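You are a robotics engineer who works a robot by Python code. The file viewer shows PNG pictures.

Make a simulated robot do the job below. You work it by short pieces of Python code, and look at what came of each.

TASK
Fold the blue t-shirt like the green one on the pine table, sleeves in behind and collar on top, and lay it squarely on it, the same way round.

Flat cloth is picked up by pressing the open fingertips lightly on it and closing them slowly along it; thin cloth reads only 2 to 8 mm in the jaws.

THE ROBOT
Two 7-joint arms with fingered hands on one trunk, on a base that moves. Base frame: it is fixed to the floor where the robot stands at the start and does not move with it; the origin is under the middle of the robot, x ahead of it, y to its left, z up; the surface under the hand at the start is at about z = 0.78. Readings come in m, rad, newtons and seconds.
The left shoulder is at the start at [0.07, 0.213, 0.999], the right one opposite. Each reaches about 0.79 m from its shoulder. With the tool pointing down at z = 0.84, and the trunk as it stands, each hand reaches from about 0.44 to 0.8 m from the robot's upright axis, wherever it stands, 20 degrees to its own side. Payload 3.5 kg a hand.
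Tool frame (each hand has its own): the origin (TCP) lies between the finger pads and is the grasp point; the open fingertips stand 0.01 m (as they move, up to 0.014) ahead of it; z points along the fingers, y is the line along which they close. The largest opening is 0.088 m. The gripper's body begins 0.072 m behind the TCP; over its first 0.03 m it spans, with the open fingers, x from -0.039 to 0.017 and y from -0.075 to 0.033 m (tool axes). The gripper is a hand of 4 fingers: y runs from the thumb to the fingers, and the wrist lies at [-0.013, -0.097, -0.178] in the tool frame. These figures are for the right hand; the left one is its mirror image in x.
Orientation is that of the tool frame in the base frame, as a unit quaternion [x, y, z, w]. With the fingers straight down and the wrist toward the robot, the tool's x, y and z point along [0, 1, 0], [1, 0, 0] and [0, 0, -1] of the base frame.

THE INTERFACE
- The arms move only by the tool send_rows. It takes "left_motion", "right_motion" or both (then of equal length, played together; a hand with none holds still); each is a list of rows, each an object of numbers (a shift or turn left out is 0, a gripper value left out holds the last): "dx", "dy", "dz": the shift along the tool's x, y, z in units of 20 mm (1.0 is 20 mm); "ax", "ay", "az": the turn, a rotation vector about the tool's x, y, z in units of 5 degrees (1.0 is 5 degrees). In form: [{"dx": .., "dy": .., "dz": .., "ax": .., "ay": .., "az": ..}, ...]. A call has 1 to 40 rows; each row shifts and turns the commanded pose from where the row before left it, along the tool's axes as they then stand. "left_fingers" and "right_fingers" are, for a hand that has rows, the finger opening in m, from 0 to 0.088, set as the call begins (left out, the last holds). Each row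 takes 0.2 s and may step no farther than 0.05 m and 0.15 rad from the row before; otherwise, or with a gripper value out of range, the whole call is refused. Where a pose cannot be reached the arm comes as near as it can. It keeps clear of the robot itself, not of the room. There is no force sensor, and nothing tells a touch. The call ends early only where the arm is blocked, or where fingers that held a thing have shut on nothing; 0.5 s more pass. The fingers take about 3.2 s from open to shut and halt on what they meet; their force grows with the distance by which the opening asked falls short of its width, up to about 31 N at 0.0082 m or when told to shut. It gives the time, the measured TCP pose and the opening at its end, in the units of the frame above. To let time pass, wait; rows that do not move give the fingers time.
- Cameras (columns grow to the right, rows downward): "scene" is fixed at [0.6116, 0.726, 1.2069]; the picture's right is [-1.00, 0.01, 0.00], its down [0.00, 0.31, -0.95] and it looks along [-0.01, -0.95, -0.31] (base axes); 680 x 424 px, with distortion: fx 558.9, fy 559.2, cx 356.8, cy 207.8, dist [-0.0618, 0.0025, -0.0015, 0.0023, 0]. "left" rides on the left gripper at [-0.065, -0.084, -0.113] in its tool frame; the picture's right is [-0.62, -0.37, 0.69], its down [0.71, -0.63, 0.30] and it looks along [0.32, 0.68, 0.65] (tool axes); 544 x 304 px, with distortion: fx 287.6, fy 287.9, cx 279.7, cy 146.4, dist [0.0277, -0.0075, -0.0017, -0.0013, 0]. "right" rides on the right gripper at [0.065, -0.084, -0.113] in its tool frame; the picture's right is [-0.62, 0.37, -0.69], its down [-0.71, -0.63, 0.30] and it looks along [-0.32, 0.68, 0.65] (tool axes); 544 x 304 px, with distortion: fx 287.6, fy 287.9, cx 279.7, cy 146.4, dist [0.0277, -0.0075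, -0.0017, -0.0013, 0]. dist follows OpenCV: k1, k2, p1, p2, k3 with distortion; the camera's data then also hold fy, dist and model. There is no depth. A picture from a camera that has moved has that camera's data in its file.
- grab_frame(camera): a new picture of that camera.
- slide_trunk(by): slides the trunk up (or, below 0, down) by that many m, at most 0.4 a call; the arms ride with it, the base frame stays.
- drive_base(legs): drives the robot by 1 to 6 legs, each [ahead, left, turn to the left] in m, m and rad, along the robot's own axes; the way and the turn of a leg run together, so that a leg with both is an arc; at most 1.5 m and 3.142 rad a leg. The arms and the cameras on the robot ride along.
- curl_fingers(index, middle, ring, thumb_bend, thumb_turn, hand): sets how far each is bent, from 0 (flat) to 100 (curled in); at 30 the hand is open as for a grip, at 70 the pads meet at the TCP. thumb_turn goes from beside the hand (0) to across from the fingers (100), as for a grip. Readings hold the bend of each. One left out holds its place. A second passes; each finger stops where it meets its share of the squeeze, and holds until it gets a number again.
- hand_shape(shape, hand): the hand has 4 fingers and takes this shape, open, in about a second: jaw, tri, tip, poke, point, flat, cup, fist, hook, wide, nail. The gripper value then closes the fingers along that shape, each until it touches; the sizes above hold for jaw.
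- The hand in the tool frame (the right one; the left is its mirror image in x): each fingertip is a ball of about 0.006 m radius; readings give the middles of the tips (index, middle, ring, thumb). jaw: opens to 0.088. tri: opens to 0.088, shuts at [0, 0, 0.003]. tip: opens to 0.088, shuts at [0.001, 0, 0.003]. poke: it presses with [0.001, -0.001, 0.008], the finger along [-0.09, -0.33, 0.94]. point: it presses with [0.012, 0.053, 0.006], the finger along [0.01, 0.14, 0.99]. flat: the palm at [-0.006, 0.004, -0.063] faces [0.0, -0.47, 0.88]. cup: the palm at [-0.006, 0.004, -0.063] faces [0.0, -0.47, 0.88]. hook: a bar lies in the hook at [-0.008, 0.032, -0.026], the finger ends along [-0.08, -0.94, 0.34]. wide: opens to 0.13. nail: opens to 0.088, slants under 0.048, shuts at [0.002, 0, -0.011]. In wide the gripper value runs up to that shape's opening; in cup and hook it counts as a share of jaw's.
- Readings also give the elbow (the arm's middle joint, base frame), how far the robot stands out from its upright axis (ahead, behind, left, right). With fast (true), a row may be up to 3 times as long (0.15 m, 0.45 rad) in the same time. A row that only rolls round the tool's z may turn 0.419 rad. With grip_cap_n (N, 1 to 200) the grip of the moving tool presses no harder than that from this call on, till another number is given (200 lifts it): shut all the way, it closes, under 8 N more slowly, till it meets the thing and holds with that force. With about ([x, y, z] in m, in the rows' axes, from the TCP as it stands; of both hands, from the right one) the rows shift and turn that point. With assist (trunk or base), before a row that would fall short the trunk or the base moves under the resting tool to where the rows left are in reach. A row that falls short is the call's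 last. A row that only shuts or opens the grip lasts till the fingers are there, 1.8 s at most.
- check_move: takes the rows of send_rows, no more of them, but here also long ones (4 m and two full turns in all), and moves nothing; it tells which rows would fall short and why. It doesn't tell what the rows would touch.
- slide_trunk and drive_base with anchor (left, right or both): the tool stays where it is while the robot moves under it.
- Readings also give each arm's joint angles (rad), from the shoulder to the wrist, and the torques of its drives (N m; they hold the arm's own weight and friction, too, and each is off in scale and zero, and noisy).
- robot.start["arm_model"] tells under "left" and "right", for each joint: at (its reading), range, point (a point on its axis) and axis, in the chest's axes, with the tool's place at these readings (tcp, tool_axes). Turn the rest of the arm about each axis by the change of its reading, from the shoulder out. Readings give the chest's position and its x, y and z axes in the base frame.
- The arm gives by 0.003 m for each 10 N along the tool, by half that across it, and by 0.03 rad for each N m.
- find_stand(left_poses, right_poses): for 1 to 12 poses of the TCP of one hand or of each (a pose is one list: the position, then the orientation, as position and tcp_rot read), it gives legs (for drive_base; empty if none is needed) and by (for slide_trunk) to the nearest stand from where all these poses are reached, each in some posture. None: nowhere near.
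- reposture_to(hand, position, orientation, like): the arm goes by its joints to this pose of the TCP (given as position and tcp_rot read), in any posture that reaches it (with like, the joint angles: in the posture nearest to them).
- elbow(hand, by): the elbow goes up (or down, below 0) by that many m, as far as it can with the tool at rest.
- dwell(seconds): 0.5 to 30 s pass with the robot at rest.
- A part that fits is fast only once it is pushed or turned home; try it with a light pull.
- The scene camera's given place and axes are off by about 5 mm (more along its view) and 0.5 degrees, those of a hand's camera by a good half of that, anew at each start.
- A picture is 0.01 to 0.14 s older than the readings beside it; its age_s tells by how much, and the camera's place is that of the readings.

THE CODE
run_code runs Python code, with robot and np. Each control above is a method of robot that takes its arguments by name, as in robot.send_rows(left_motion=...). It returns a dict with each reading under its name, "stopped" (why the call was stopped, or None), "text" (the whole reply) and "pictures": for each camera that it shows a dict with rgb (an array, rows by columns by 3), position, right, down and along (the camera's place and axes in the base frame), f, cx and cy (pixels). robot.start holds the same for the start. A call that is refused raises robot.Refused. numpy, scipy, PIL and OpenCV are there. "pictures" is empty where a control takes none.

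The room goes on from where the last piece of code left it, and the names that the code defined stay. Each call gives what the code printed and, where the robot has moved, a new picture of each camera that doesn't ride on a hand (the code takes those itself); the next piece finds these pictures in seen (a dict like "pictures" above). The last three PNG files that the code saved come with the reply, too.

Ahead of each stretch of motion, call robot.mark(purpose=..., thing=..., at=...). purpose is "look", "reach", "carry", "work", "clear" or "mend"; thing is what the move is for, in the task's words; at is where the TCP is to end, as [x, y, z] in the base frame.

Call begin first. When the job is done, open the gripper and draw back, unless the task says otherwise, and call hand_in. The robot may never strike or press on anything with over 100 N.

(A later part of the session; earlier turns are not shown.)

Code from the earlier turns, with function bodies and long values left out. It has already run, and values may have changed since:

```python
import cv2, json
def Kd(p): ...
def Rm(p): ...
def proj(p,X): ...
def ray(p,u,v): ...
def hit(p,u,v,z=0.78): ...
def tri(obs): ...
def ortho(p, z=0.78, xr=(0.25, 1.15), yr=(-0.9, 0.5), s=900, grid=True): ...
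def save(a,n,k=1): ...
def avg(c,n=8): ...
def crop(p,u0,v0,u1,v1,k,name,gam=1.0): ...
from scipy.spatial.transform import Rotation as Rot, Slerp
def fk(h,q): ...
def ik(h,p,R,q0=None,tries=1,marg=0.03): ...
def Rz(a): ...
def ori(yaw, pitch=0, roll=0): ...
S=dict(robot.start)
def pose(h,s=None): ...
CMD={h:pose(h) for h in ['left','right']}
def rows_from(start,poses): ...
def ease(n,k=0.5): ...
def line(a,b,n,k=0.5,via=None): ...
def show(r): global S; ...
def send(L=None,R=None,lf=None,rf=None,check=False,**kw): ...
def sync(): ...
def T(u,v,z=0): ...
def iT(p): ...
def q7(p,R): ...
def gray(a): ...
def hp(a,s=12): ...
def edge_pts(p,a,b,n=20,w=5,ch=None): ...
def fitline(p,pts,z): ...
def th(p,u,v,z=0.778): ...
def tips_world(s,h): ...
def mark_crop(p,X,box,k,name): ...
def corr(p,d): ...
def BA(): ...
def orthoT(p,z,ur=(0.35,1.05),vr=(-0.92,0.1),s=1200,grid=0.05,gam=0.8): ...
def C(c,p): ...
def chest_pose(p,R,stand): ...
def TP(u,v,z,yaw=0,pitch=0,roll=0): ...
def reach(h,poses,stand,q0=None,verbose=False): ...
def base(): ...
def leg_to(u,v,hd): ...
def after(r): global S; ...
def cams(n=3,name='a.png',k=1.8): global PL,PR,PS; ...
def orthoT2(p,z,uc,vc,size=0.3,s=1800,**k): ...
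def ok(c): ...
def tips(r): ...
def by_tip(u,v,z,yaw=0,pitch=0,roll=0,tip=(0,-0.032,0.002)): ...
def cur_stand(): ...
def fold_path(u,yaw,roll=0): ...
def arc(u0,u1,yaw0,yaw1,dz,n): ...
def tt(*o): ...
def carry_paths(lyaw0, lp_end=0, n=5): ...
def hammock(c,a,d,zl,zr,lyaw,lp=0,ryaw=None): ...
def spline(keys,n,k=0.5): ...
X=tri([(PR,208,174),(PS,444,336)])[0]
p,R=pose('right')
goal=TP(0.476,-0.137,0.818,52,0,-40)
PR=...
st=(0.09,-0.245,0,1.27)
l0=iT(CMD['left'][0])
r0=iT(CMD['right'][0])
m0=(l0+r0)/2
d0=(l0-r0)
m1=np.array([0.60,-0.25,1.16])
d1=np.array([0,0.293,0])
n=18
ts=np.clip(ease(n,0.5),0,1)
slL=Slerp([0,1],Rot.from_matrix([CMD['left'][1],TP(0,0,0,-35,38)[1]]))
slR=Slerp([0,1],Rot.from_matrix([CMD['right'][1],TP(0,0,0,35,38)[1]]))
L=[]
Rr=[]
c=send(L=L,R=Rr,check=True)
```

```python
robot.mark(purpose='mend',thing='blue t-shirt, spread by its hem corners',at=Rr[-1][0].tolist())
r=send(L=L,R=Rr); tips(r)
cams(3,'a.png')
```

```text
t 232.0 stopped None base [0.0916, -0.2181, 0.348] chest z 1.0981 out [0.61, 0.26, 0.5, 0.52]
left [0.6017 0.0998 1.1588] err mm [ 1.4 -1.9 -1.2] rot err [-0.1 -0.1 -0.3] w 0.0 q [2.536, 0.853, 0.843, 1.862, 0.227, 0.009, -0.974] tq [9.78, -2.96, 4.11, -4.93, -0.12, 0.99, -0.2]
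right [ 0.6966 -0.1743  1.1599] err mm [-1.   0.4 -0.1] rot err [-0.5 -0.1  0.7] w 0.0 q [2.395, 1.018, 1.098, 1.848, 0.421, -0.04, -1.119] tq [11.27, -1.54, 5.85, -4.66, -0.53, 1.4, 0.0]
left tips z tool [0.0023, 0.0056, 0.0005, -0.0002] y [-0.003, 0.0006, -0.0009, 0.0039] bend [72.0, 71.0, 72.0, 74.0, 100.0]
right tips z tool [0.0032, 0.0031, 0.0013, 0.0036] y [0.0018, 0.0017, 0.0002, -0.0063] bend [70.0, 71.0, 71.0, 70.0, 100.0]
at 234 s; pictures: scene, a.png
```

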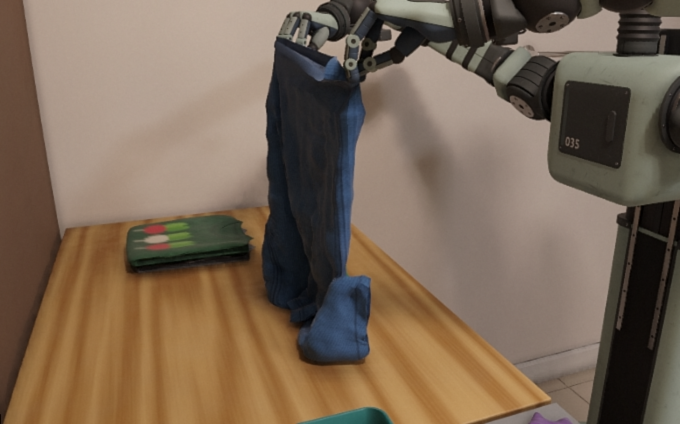

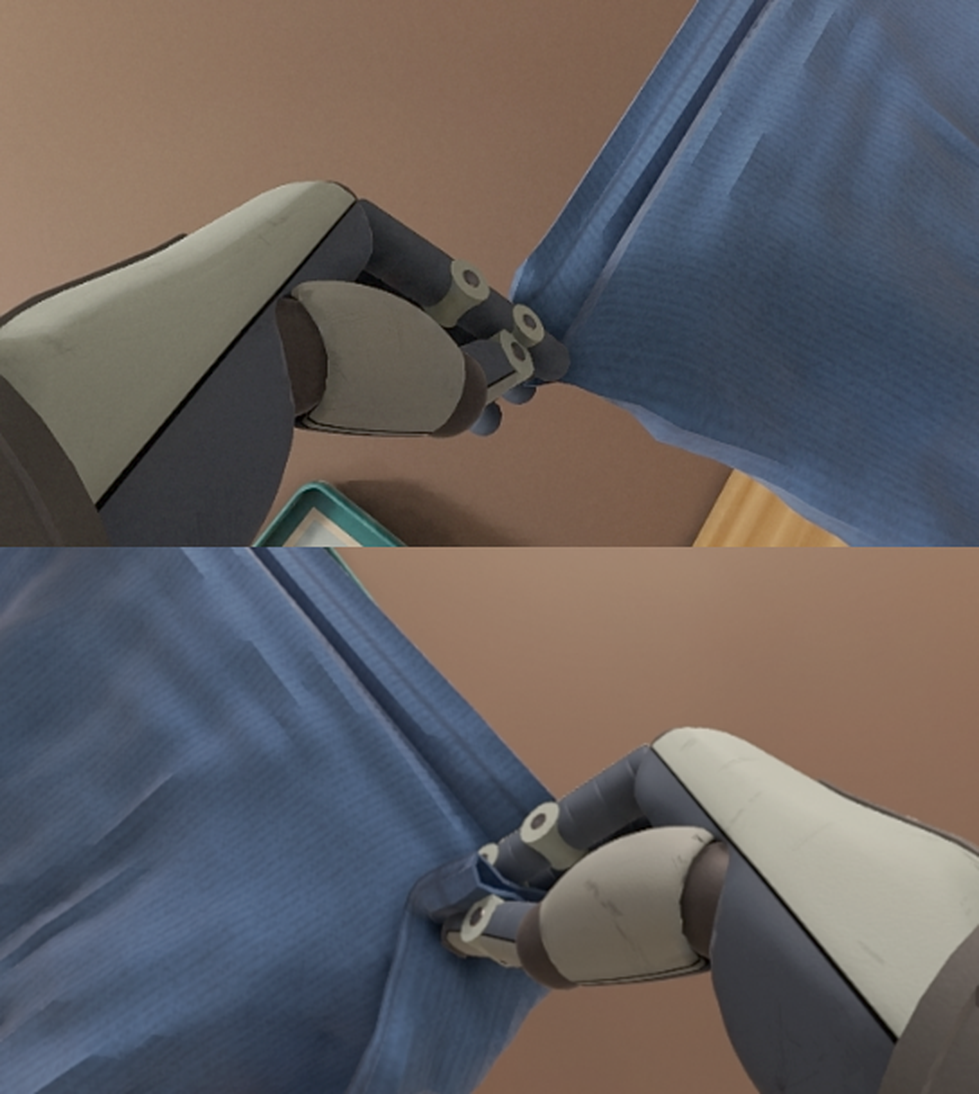

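```python
robot.mark(purpose='mend',thing='blue t-shirt, hung out by its hem',at=T(0.68,-0.396,1.33).tolist())
r=robot.slide_trunk(by=0.172); after(r)
r=robot.drive_base(legs=[leg_to(0.09,-0.243,0)]); after(r)
cams(3,'a.png')
print([iT(pose(h)[0]).round(3) for h in CMD])
```

```text
t 236.5 stopped None base [0.0916, -0.2181, 0.348] chest z 1.2709 out [0.62, 0.26, 0.5, 0.52]
left [0.6023 0.1004 1.3299] err mm [0. 0. 0.] rot err [0. 0. 0.] w 0.0 q [2.519, 0.866, 0.869, 1.864, 0.243, 0.016, -0.984] tq [10.68, -2.93, 4.08, -4.19, 0.0, 0.97, -0.18]
right [ 0.6971 -0.1739  1.3309] err mm [0. 0. 0.] rot err [0. 0. 0.] w 0.0 q [2.379, 1.023, 1.117, 1.854, 0.429, -0.035, -1.124] tq [11.33, -2.97, 5.76, -4.88, -0.43, 1.21, 0.08]
base in table frame [ 0.014 -0.236  0.   ] 0.5389312705526486
t 238.6 stopped None base [0.1655, -0.1974, 0.335] chest z 1.2706 out [0.62, 0.26, 0.5, 0.53]
left [0.6813 0.1145 1.3295] err mm [0. 0. 0.] rot err [0. 0. 0.] w 0.0 q [2.52, 0.866, 0.869, 1.866, 0.244, 0.016, -0.984] tq [10.77, -2.12, 4.25, -4.51, 0.02, 1.02, -0.15]
right [ 0.7733 -0.1605  1.3304] err mm [0. 0. 0.] rot err [0. 0. 0.] w 0.0 q [2.381, 1.025, 1.117, 1.854, 0.431, -0.035, -1.124] tq [11.49, -1.77, 5.91, -5.02, -0.43, 1.4, 0.04]
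base in table frame [ 0.091 -0.241  0.   ] -0.20591386311742
[array([ 0.681, -0.118,  1.33 ]), array([ 0.676, -0.408,  1.33 ])]
at 243 s; pictures: scene, a.png
```

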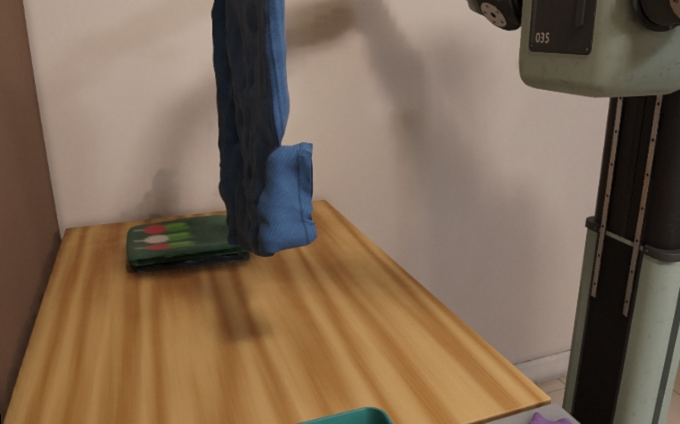

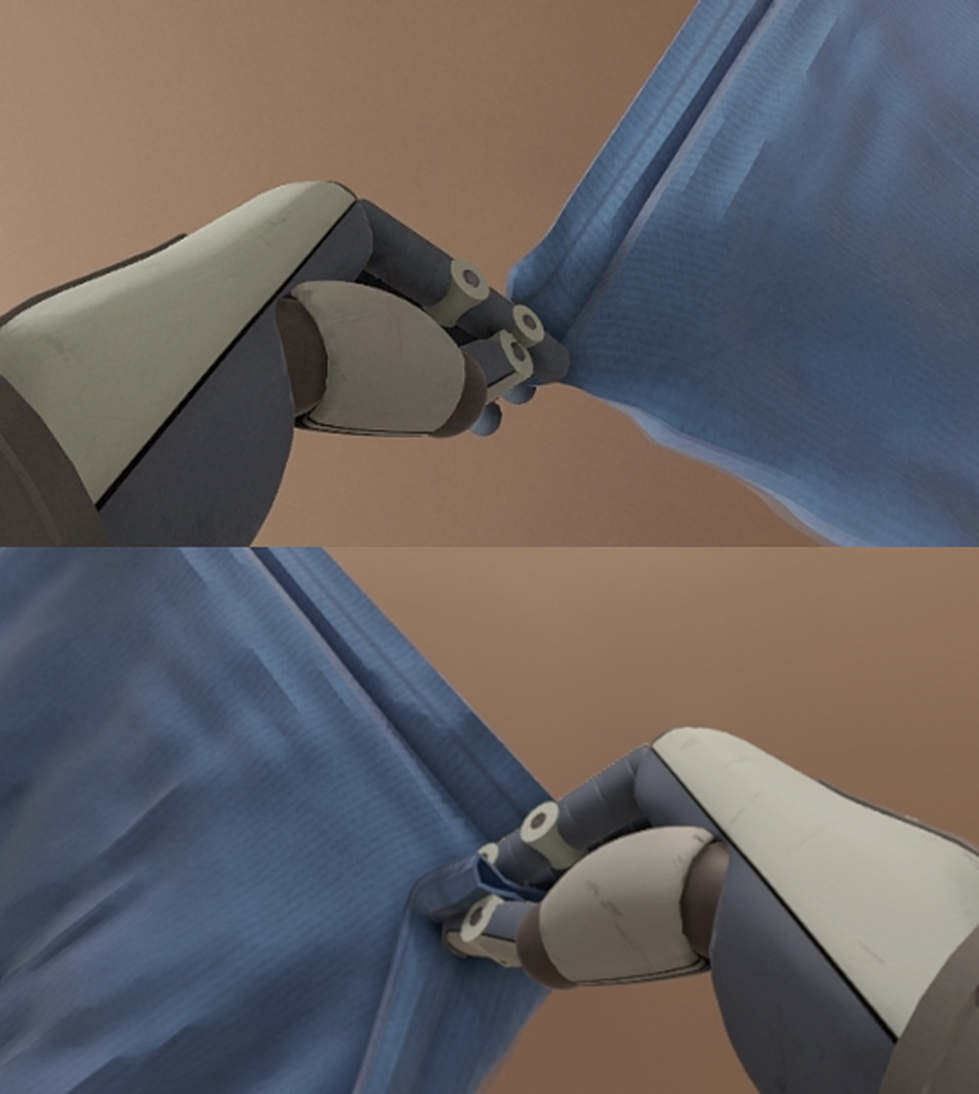

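```python
crop(PS,180,60,360,290,5,'a.png',0.55)
def hitv(p,x,y,v):
    r=iT(ray(p,x,y)); o=iT(p['position']); return o+r*(v-o[1])/r[1]
def hitu(p,x,y,u):
    r=iT(ray(p,x,y)); o=iT(p['position']); return o+r*(u-o[0])/r[0]
print(iT(PS['position']))
for q in [(262,255),(240,250),(230,240),(315,238),(312,145),(280,150)]:
    print(q,hitu(PS,*q,0.68).round(3),hitv(PS,*q,-0.05).round(3),hitv(PS,*q,-0.18).round(3))
```

```text
[0.81818586 0.48110739 1.20871988]
(262, 255) [ 0.68  -0.311  0.879] [ 0.725 -0.05   0.987] [ 0.703 -0.18   0.933]
(240, 250) [ 0.68  -0.558  0.792] [ 0.748 -0.05   0.996] [ 0.73  -0.18   0.944]
(230, 240) [ 0.68  -0.713  0.757] [ 0.757 -0.05   1.008] [ 0.742 -0.18   0.959]
(315, 238) [ 0.68  -0.009  1.015] [ 0.669 -0.05   0.999] [ 0.632 -0.18   0.947]
(312, 145) [ 0.68  -0.012  1.106] [ 0.669 -0.05   1.098] [ 0.633 -0.18   1.071]
(280, 150) [ 0.68  -0.151  1.074] [ 0.702 -0.05   1.095] [ 0.674 -0.18   1.067]
at 243 s; pictures: a.png
```

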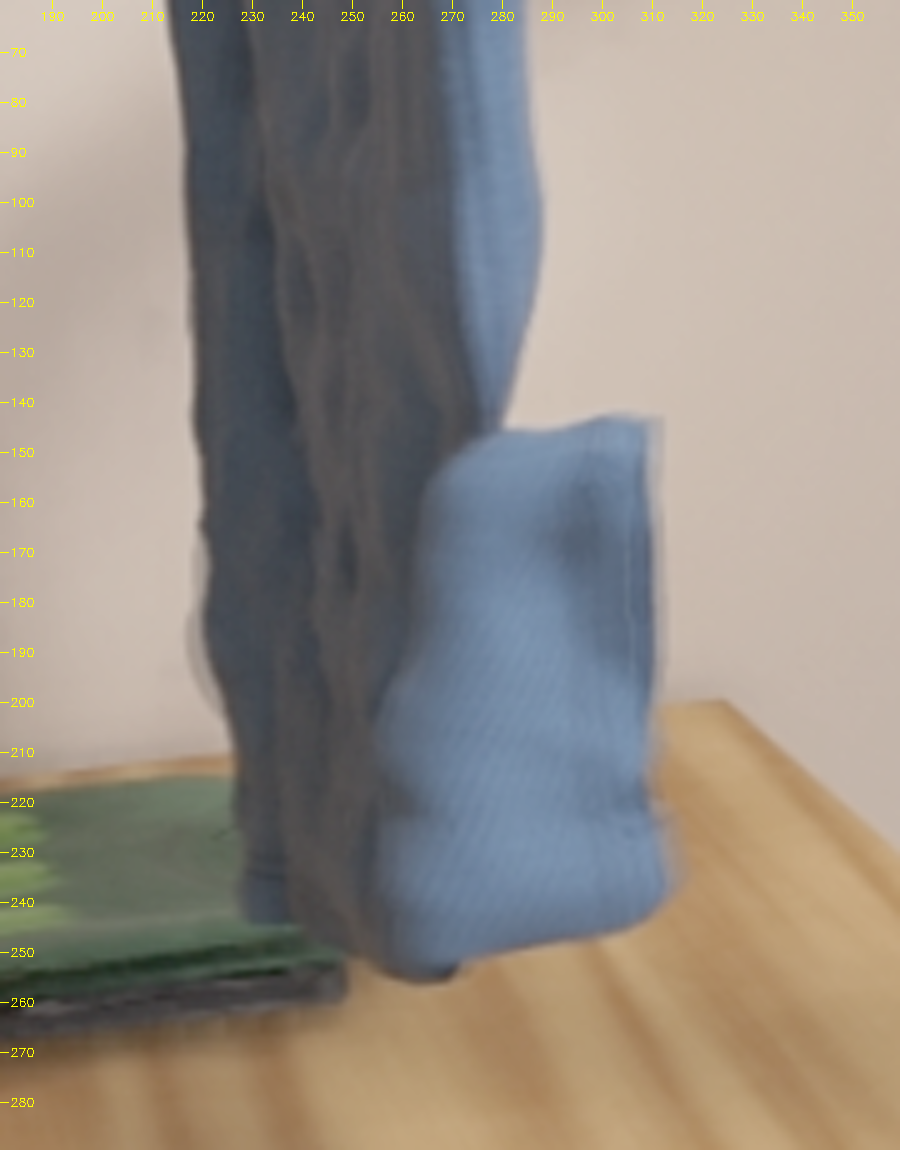

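```python
PS=C('scene',avg('scene',6))
im=PS['rgb'].copy()
k=4; x0,y0,x1,y1=170,0,370,350
a=cv2.resize((255*(im[y0:y1,x0:x1]/255.)**0.5).astype(np.uint8),None,fx=k,fy=k,interpolation=cv2.INTER_CUBIC)
out=[(0.184,0.5),(0.184,0.21),(0.22,0.23),(0.275,0.125),(0.155,0.04),(0.07,0),(0,0.02),(-0.07,0),(-0.155,0.04),(-0.275,0.125),(-0.22,0.23),(-0.184,0.21),(-0.184,0.5)]
X=np.array([T(0.68,-0.263+s,0.865+d) for s,d in out]); uv=proj(PS,X)
b=a.copy()
for p_,q_ in zip(uv[:-1],uv[1:]): cv2.line(b,tuple(((p_-[x0,y0])*k).astype(int)),tuple(((q_-[x0,y0])*k).astype(int)),(255,255,0),1)
save(np.hstack([a,b]),'a.png')
```

```text
at 244 s; pictures: a.png
```

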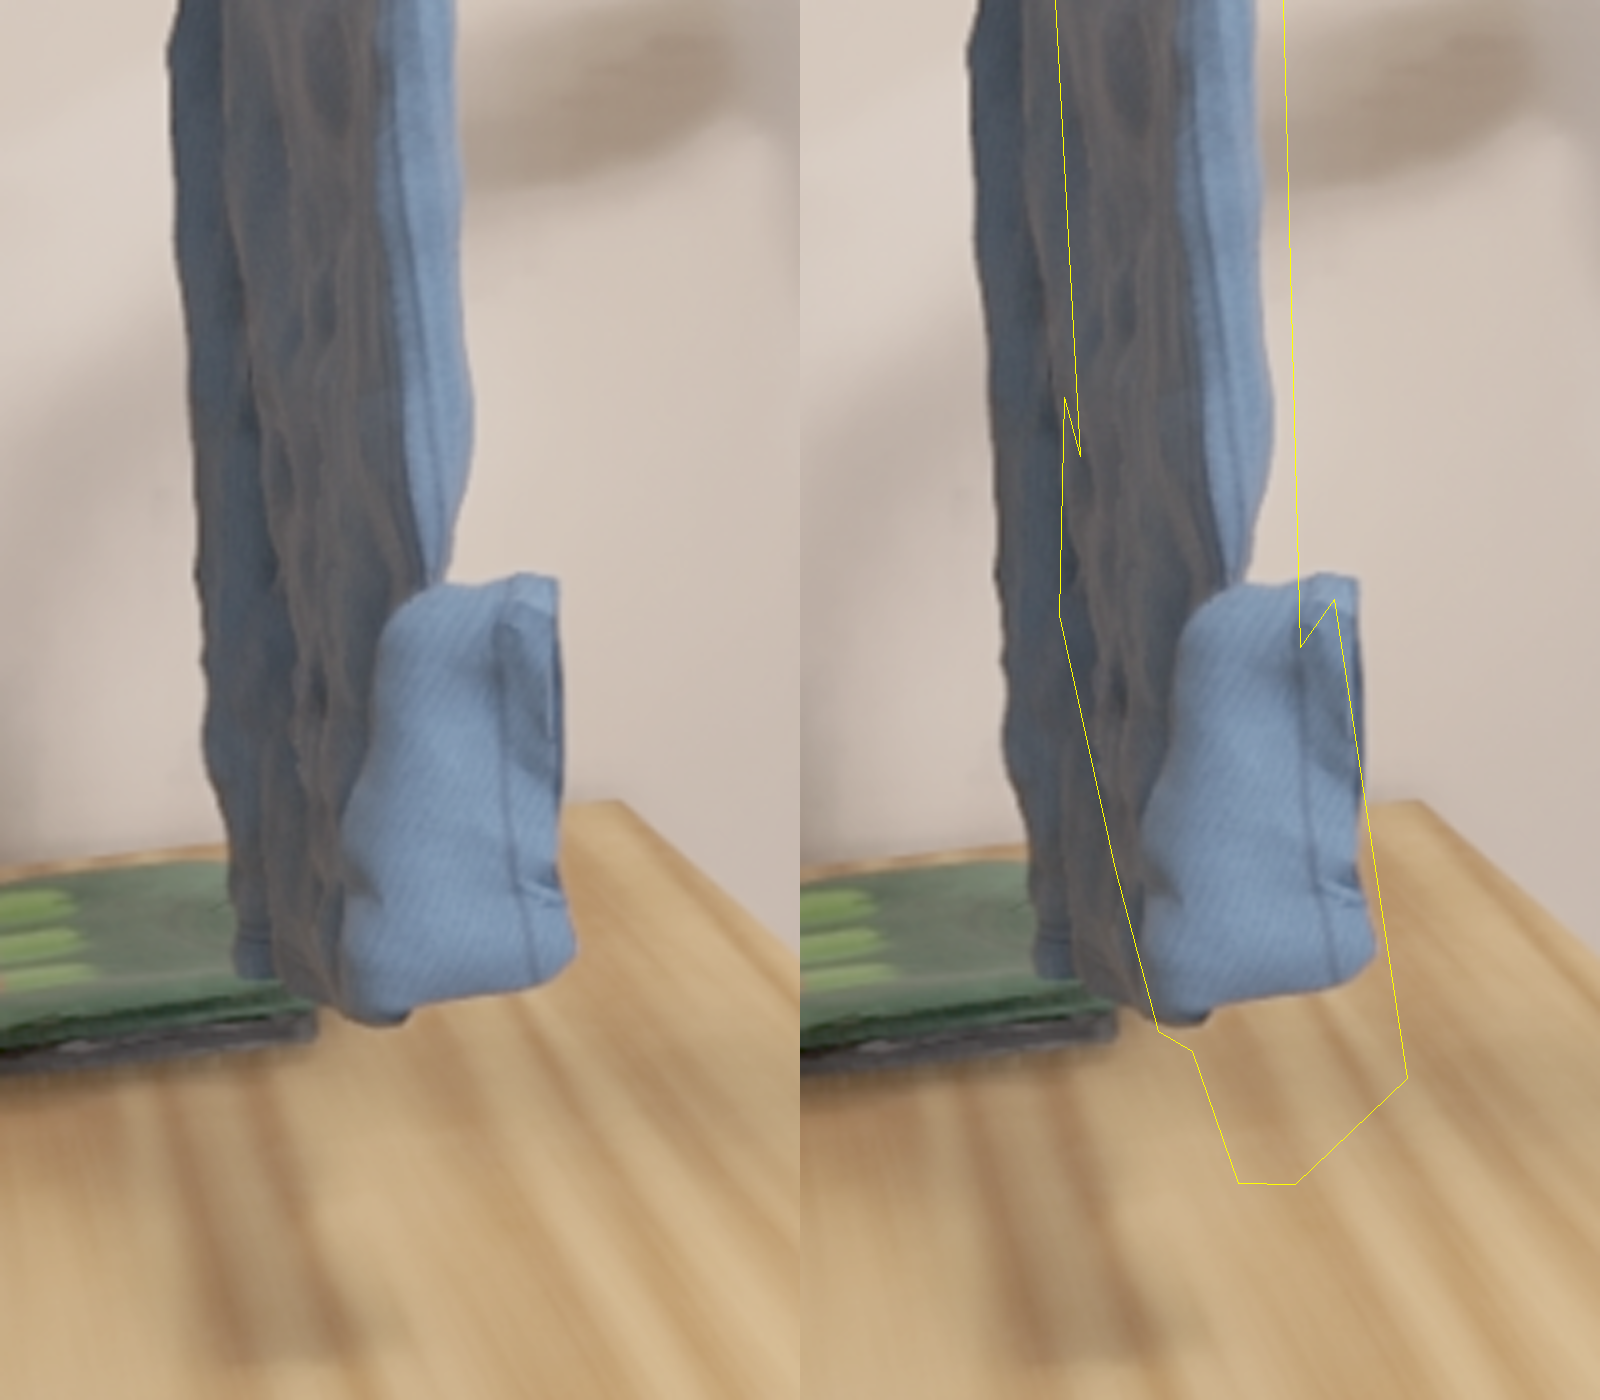

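```python
vm=-0.262; hw=0.143
gl=TP(0.915,vm+hw,1.315,-18,55); gr=TP(0.915,vm-hw,1.315,18,55)
robot.mark(purpose='mend',thing='blue t-shirt, to be laid flat face down',at=gr[0].tolist())
L=line(CMD['left'],gl,13); Rr=line(CMD['right'],gr,13)
c=send(L=L,R=Rr,check=True);print(c['text'][:200])
if ok(c):
    r=send(L=L,R=Rr)
    cams(3,'a.png')
    crop(PS,0,0,260,330,3,'b.png',0.6)
```

```text
every row is in reach
left fingertips at the last pose, as now bent (base frame): [[0.899, 0.186, 1.313], [0.904, 0.201, 1.314], [0.899, 0.214, 1.316], [0.901, 0.192, 1.32]]
right fingertips at the la
t 246.9 stopped None base [0.1653, -0.1975, 0.335] chest z 1.2711 out [0.84, 0.26, 0.36, 0.38]
left [0.9029 0.1879 1.3152] err mm [ 0.3 -3.8  0.2] rot err [ 0.2  0.  -0.5] w 0.0 q [1.929, 0.304, 0.902, 0.812, -0.124, 0.12, -0.951] tq [17.77, 4.39, 2.17, -5.71, -0.12, 1.42, -0.25]
right [ 0.9957 -0.0764  1.3168] err mm [-1.9  1.7  1.8] rot err [-0.5  0.   0.9] w 0.0 q [1.857, 0.408, 1.133, 0.798, -0.068, 0.023, -1.169] tq [18.72, 4.34, 3.96, -5.37, -0.75, 1.67, -0.04]
at 251 s; pictures: scene, a.png, b.png
```

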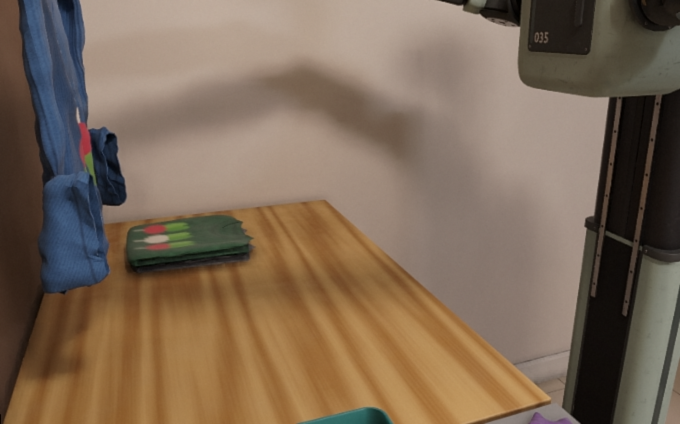

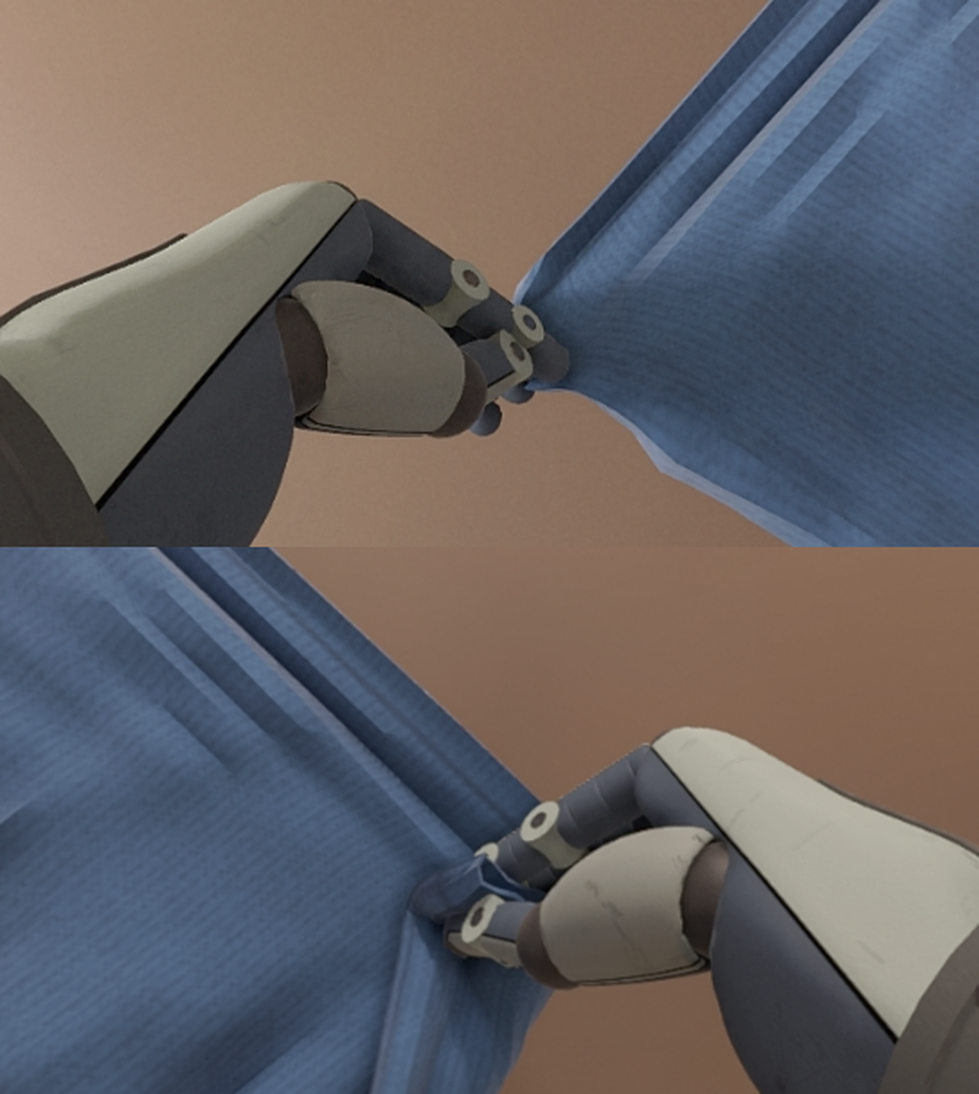

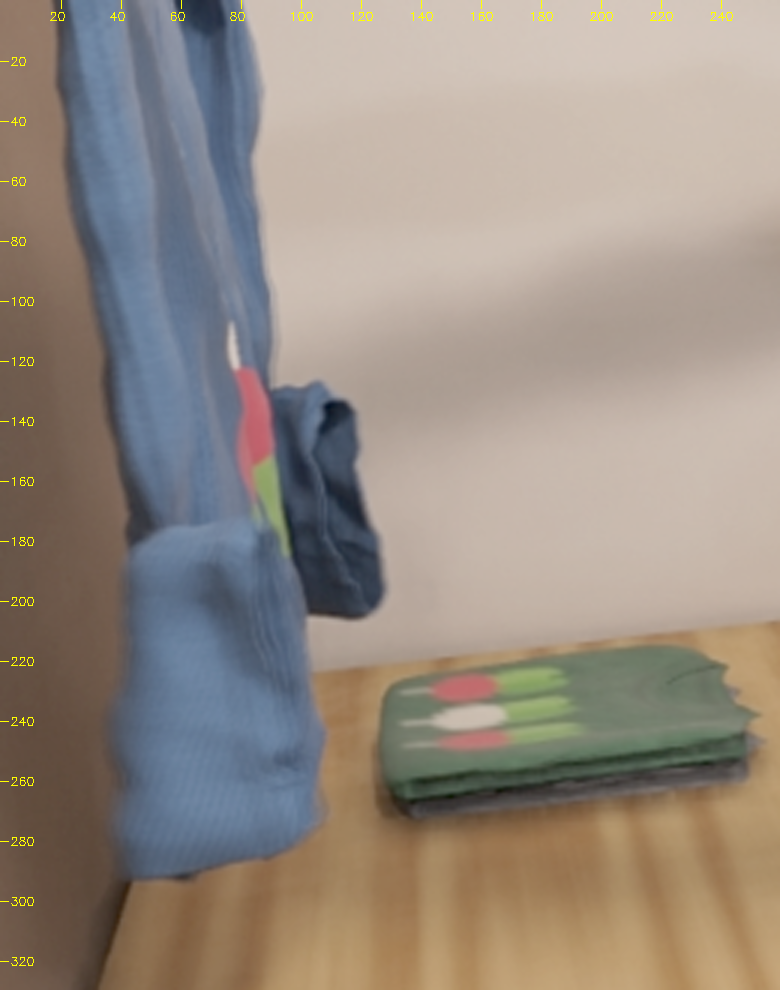

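```python
gl=TP(0.855,vm+0.145,1.29,-25,48); gr=TP(0.855,vm-0.15,1.29,92,0,-58)
print(reach('right',[gr],cur_stand()))
robot.mark(purpose='mend',thing='blue t-shirt, to be laid flat face down',at=gr[0].tolist())
L=line(CMD['left'],gl,16); Rr=line(CMD['right'],gr,16)
c=send(L=L,R=Rr,check=True);print(c['text'][:300])
if ok(c):
    r=send(L=L,R=Rr)
    cams(3,'a.png')
    crop(PS,20,0,280,350,3,'b.png',0.6)
```

```text
[0]
every row is in reach
left fingertips at the last pose, as now bent (base frame): [[0.841, 0.168, 1.289], [0.849, 0.183, 1.29], [0.844, 0.196, 1.291], [0.845, 0.174, 1.295]]
right fingertips at the last pose, as now bent (base frame): [[0.94, -0.104, 1.285], [0.948, -0.1, 1.297], [0.954, -0.101, 1.3
t 255.8 stopped None base [0.1653, -0.1975, 0.335] chest z 1.271 out [0.78, 0.26, 0.42, 0.37]
left [0.842  0.1733 1.2922] err mm [-3.3 -0.3  2.2] rot err [ 0.1 -0.2  0. ] w 0.0 q [2.065, 0.517, 0.887, 1.213, -0.082, 0.11, -1.014] tq [15.57, -1.76, 5.03, -3.35, -1.29, 0.23, -0.03]
right [ 0.9405 -0.1048  1.2918] err mm [-2.8 -0.2  1.8] rot err [ 0.3 -0.  -0.1] w 0.0 q [2.119, 0.346, 0.51, 0.792, -0.351, -0.63, -1.902] tq [17.14, -1.38, 3.56, -5.4, -0.78, 0.55, -0.04]
at 260 s; pictures: scene, a.png, b.png
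```

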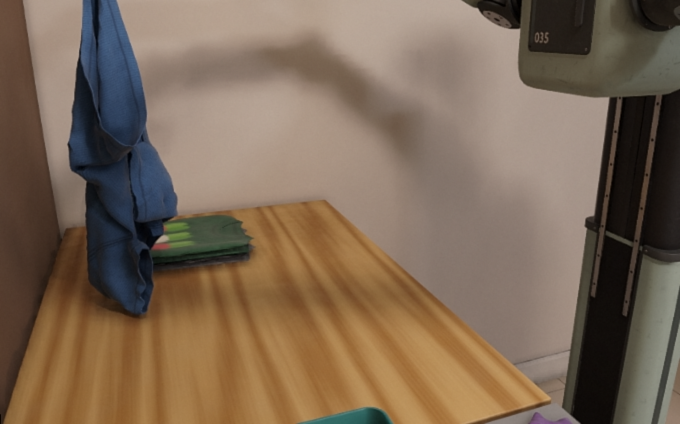

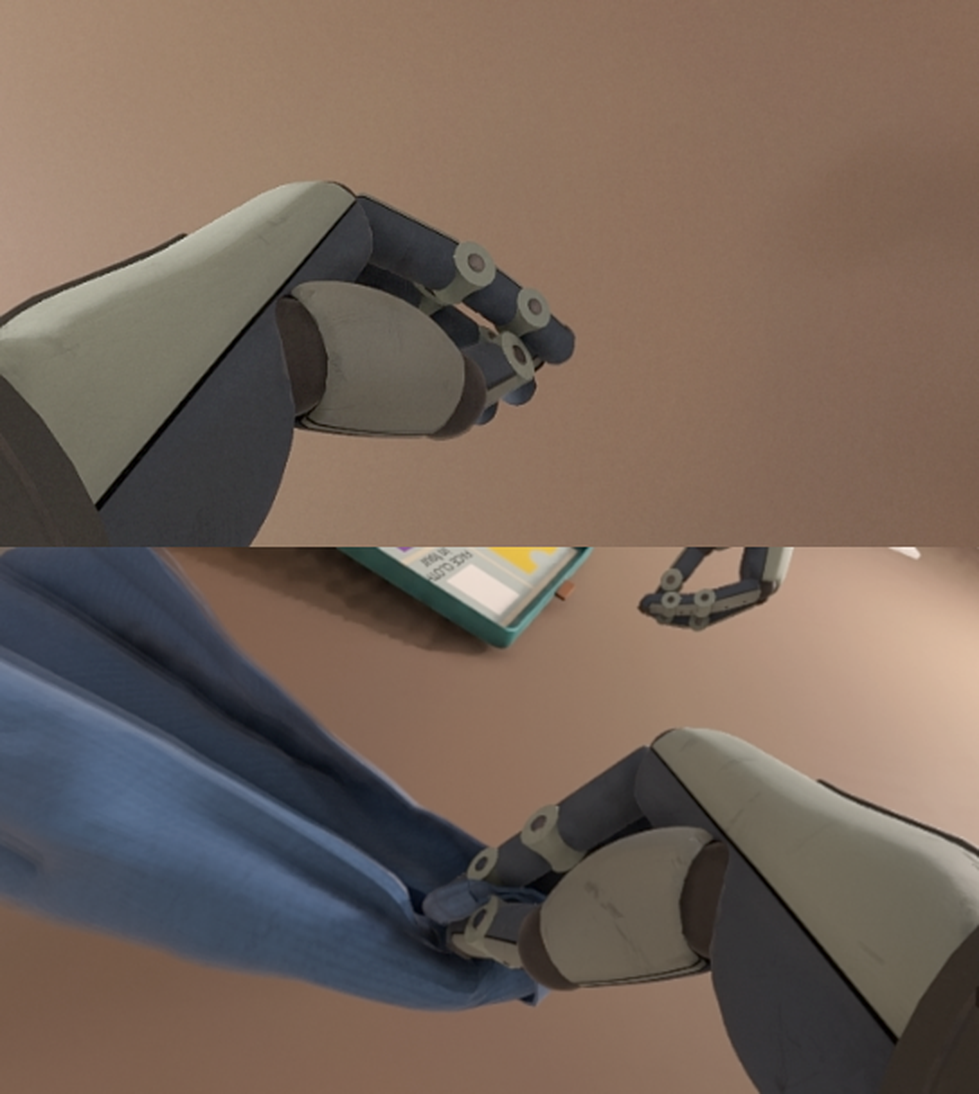

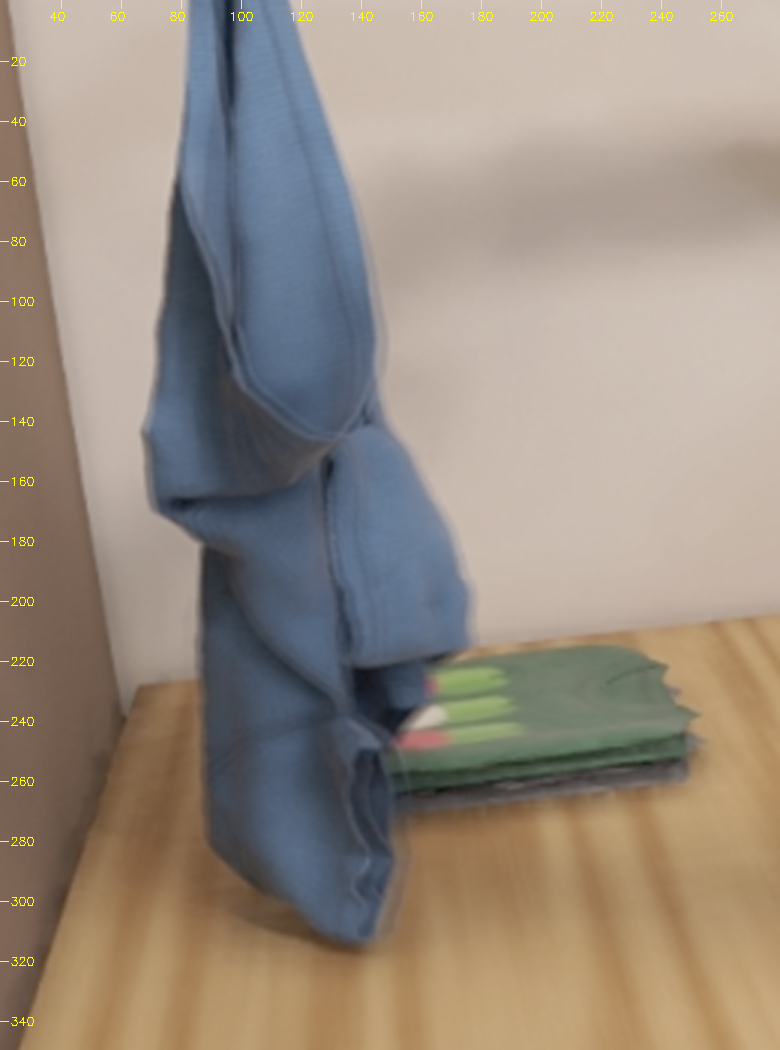

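```python
gl=TP(0.735,-0.20,1.06,-35,35)
robot.mark(purpose='mend',thing='left hem corner of the blue t-shirt',at=T(0.83,-0.32,1.0).tolist())
L=line(CMD['left'],gl,12,via=T(0.76,-0.13,1.17))
c=send(L=L,check=True);print(c['text'][:200])
if ok(c):
    r=send(L=L,lf=0.065)
    cams(3,'a.png')
    crop(PS,20,0,280,350,3,'b.png',0.6)
```

```text
every row is in reach
left fingertips at the last pose, as now bent (base frame): [[0.757, 0.046, 1.06], [0.762, 0.064, 1.059], [0.765, 0.077, 1.062], [0.761, 0.054, 1.065]]
t 264.2 stopped None base [0.1653, -0.1975, 0.335] chest z 1.2714 out [0.78, 0.26, 0.42, 0.37]
left [0.7584 0.0548 1.0618] err mm [-1.3 -0.7  1.8] rot err [-0.  -0.1 -0. ] w 0.0646 q [1.82, 0.511, 0.761, 1.627, -0.274, 0.389, -1.232] tq [14.49, -0.95, 5.05, -1.66, -1.36, 0.17, -0.01]
right [ 0.941  -0.105   1.2915] err mm [-2.3 -0.4  1.5] rot err [ 0.3 -0.  -0.1] w 0.0 q [2.117, 0.346, 0.51, 0.791, -0.351, -0.63, -1.902] tq [17.55, -2.1, 3.29, -4.81, -0.78, 0.61, -0.07]
at 264 s; pictures: scene, a.png, b.png
```

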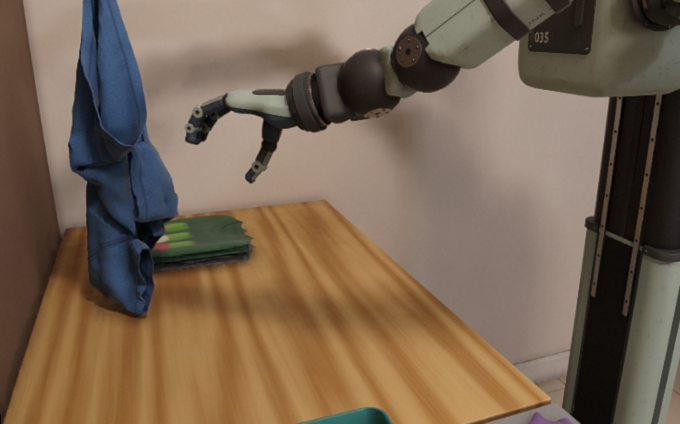

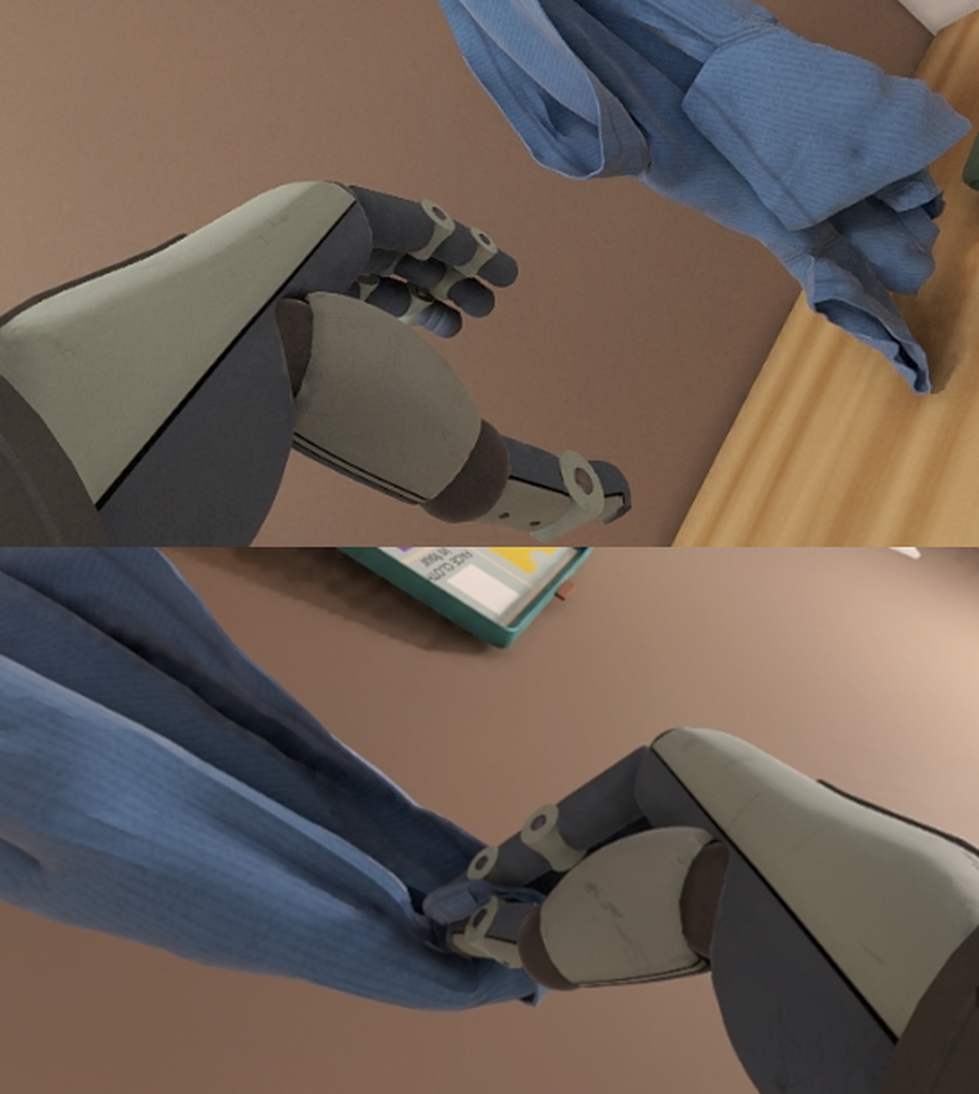

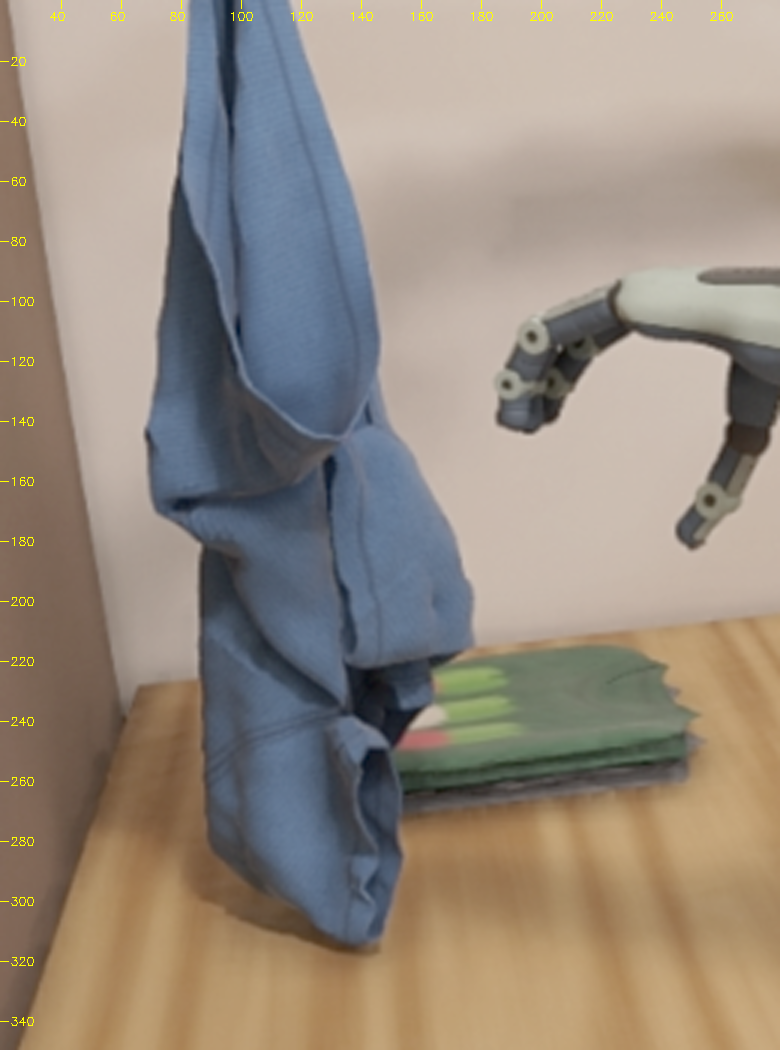

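```python
PL=C('left',avg('left',8)); PS=C('scene',avg('scene',8))
crop(PL,240,0,420,130,7,'a.png',0.7)
crop(PS,60,50,190,200,7,'b.png',0.6)
print(tt((PL,335,97),(PS,130,146)))
print(tt((PL,298,86),(PS,99,125)))
print(tt((PL,516,217),(PS,143,314)))
```

```text
(array([ 0.8513, -0.3297,  1.0552]), array([0.0015, 0.0015]))
(array([ 0.8878, -0.3309,  1.0883]), array([0.0004, 0.0004]))
(array([ 0.8648, -0.3715,  0.7779]), array([0.0012, 0.0012]))
at 264 s; pictures: a.png, b.png
```

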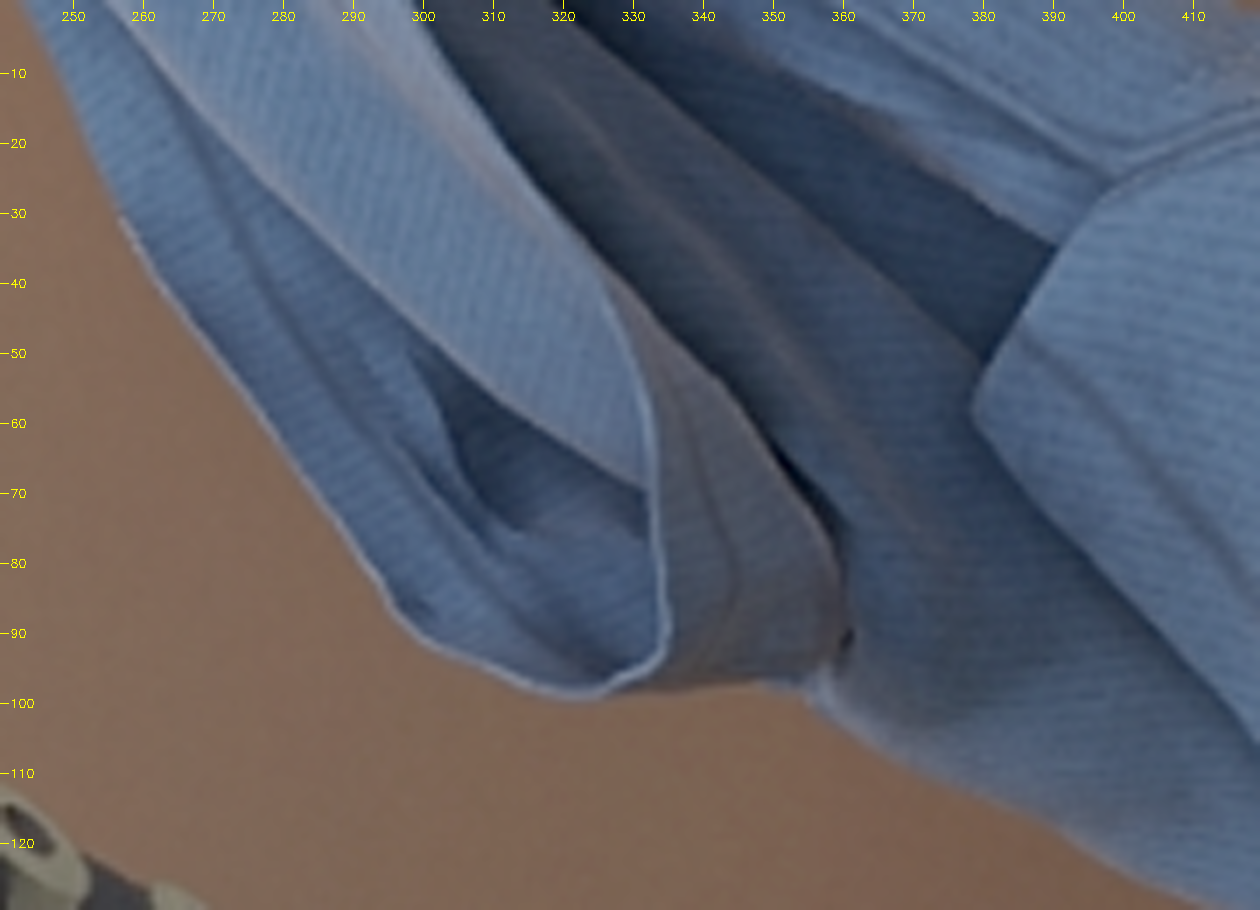

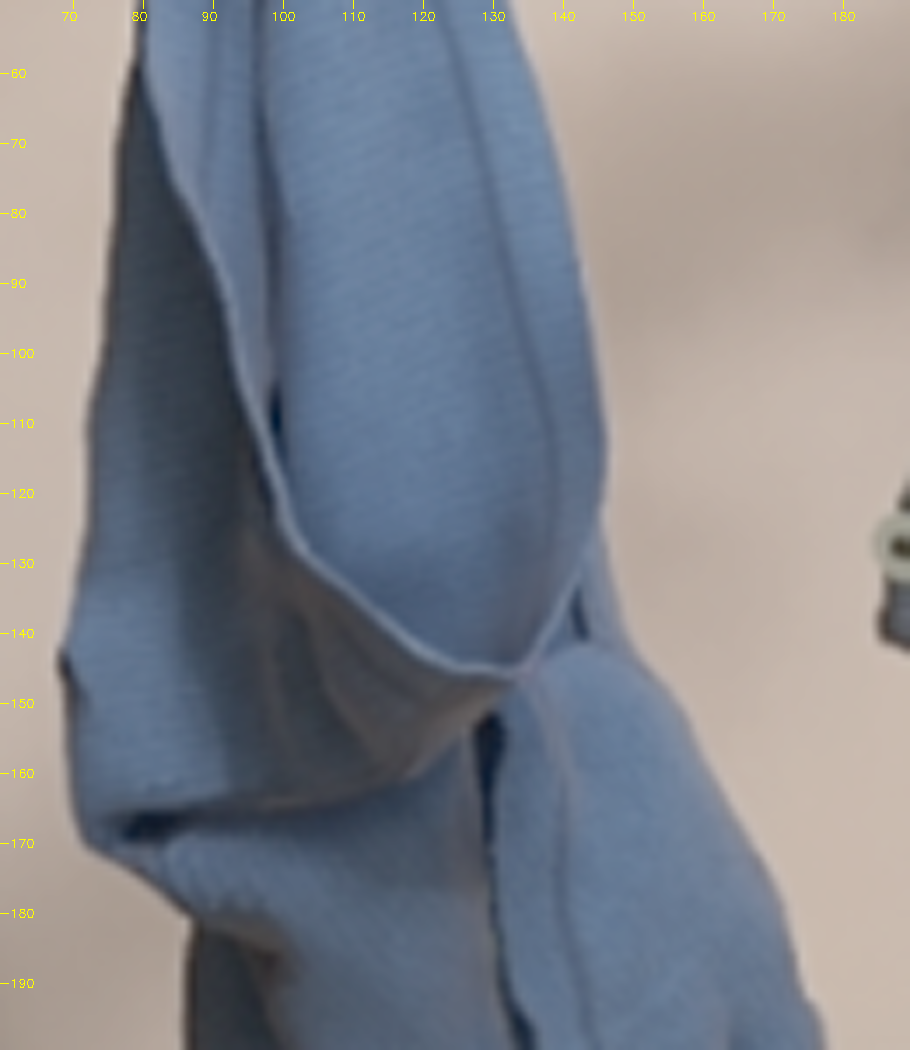

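```python
def match(P1,q1,P2,curve):
    best=None
    cv_=np.array(curve,float); ts=np.linspace(0,len(cv_)-1,200)
    for t in ts:
        i=min(int(t),len(cv_)-2); q=cv_[i]+(cv_[i+1]-cv_[i])*(t-i)
        X,e=tri([(P1,*q1),(P2,*q)])
        if best is None or e[0]<best[0]: best=(e[0],iT(X).round(4),q.round(1))
    return best
far=[(82,60),(92,90),(97,112),(101,127),(113,138),(123,144),(131,146)]
near=[(128,145.5),(135,144),(141,134),(145,120),(145,105),(142,85),(137,60)]
for q in [(280,65),(297,88),(310,95),(322,99),(329,97),(334,92)]: print('far',q,match(PL,q,PS,far))
for q in [(334,92),(334,80),(333,60),(326,38)]: print('near',q,match(PL,q,PS,near))
print(match(PL,(356,96),PS,[(130,150),(118,160),(100,165),(80,168)]))
print(iT(PL['position']))
```

```text
far (280, 65) (np.float64(0.00011651482029746868), array([ 0.8902, -0.3378,  1.1191]), array([ 94.5, 101.2]))
far (297, 88) (np.float64(1.856055847302979e-06), array([ 0.8857, -0.3271,  1.0884]), array([100.5, 125. ]))
far (310, 95) (np.float64(0.00010573880472106478), array([ 0.8745, -0.325 ,  1.0732]), array([110.6, 135.8]))
far (322, 99) (np.float64(6.995568941871475e-05), array([ 0.8605, -0.3231,  1.0619]), array([122.4, 143.7]))
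far (329, 97) (np.float64(4.061766330153228e-06), array([ 0.8533, -0.3262,  1.0585]), array([128.3, 145.3]))
far (334, 92) (np.float64(1.5973083096798473e-05), array([ 0.8543, -0.335 ,  1.057 ]), array([127.9, 145.2]))
near (334, 92) (np.float64(1.4447951486043482e-06), array([ 0.8481, -0.3312,  1.0582]), array([132.4, 144.6]))
near (334, 80) (np.float64(3.061819198930896e-05), array([ 0.8383, -0.3356,  1.0671]), array([139.1, 137.1]))
near (333, 60) (np.float64(0.00012731393948531018), array([ 0.8315, -0.3471,  1.0804]), array([143.3, 126.1]))
near (326, 38) (np.float64(6.998751427902091e-06), array([ 0.8272, -0.3572,  1.0989]), array([145. , 111.6]))
(np.float64(0.0002304587374366685), array([ 0.8977, -0.3766,  1.0231]), array([ 99.9, 165. ]))
[ 0.58914615 -0.17670502  1.1083455 ]
at 264 s; pictures: none, as the robot has not moved
```

```python
d=np.array([-0.07,0.05,0.025])
gr=TP(*(np.array([0.855,vm-0.15,1.29])+d),92,0,-58)
tgt=TP(*(np.array([0.857,-0.342,1.053])+d),-58,62)
pre=(tgt[0]-0.07*tgt[1][:,2],tgt[1])
print(reach('left',[pre,tgt],cur_stand()),iT(pre[0]).round(3))
robot.mark(purpose='mend',thing='left hem corner of the blue t-shirt',at=tgt[0].tolist())
L=line(CMD['left'],pre,12); Rr=line(CMD['right'],gr,12)
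c=send(L=L,R=Rr,check=True);print(c['text'][:200])
if ok(c):
    r=send(L=L,R=Rr,lf=0.04)
    import time; time.sleep(2.5)
    cams(4,'a.png')
    crop(PS,100,30,260,200,6,'b.png',0.6)
```

```text
[0, 0] [ 0.754 -0.24   1.111]
every row is in reach
left fingertips at the last pose, as now bent (base frame): [[0.802, 0.007, 1.145], [0.811, 0.018, 1.144], [0.817, 0.031, 1.147], [0.776, 0.034, 1.077]]
right fingertips at the l
t 267.7 stopped None base [0.1653, -0.1975, 0.335] chest z 1.2704 out [0.71, 0.26, 0.39, 0.38]
left [0.7887 0.0249 1.1119] err mm [-2.3  0.4  1. ] rot err [ 0.  -0.1 -0. ] w 0.0397 q [1.482, 0.408, 0.874, 1.063, -0.916, -0.183, -1.283] tq [16.05, 0.12, 4.42, -1.61, -1.39, 0.18, 0.03]
right [ 0.8586 -0.0809  1.3159] err mm [-2.1 -0.2  0.9] rot err [ 0.3 -0.  -0.1] w 0.0 q [2.44, 0.386, 0.471, 1.325, -0.222, -0.377, -1.922] tq [14.36, -1.6, 4.17, -5.15, -0.95, 0.46, -0.07]
at 268 s; pictures: scene, a.png, b.png
```

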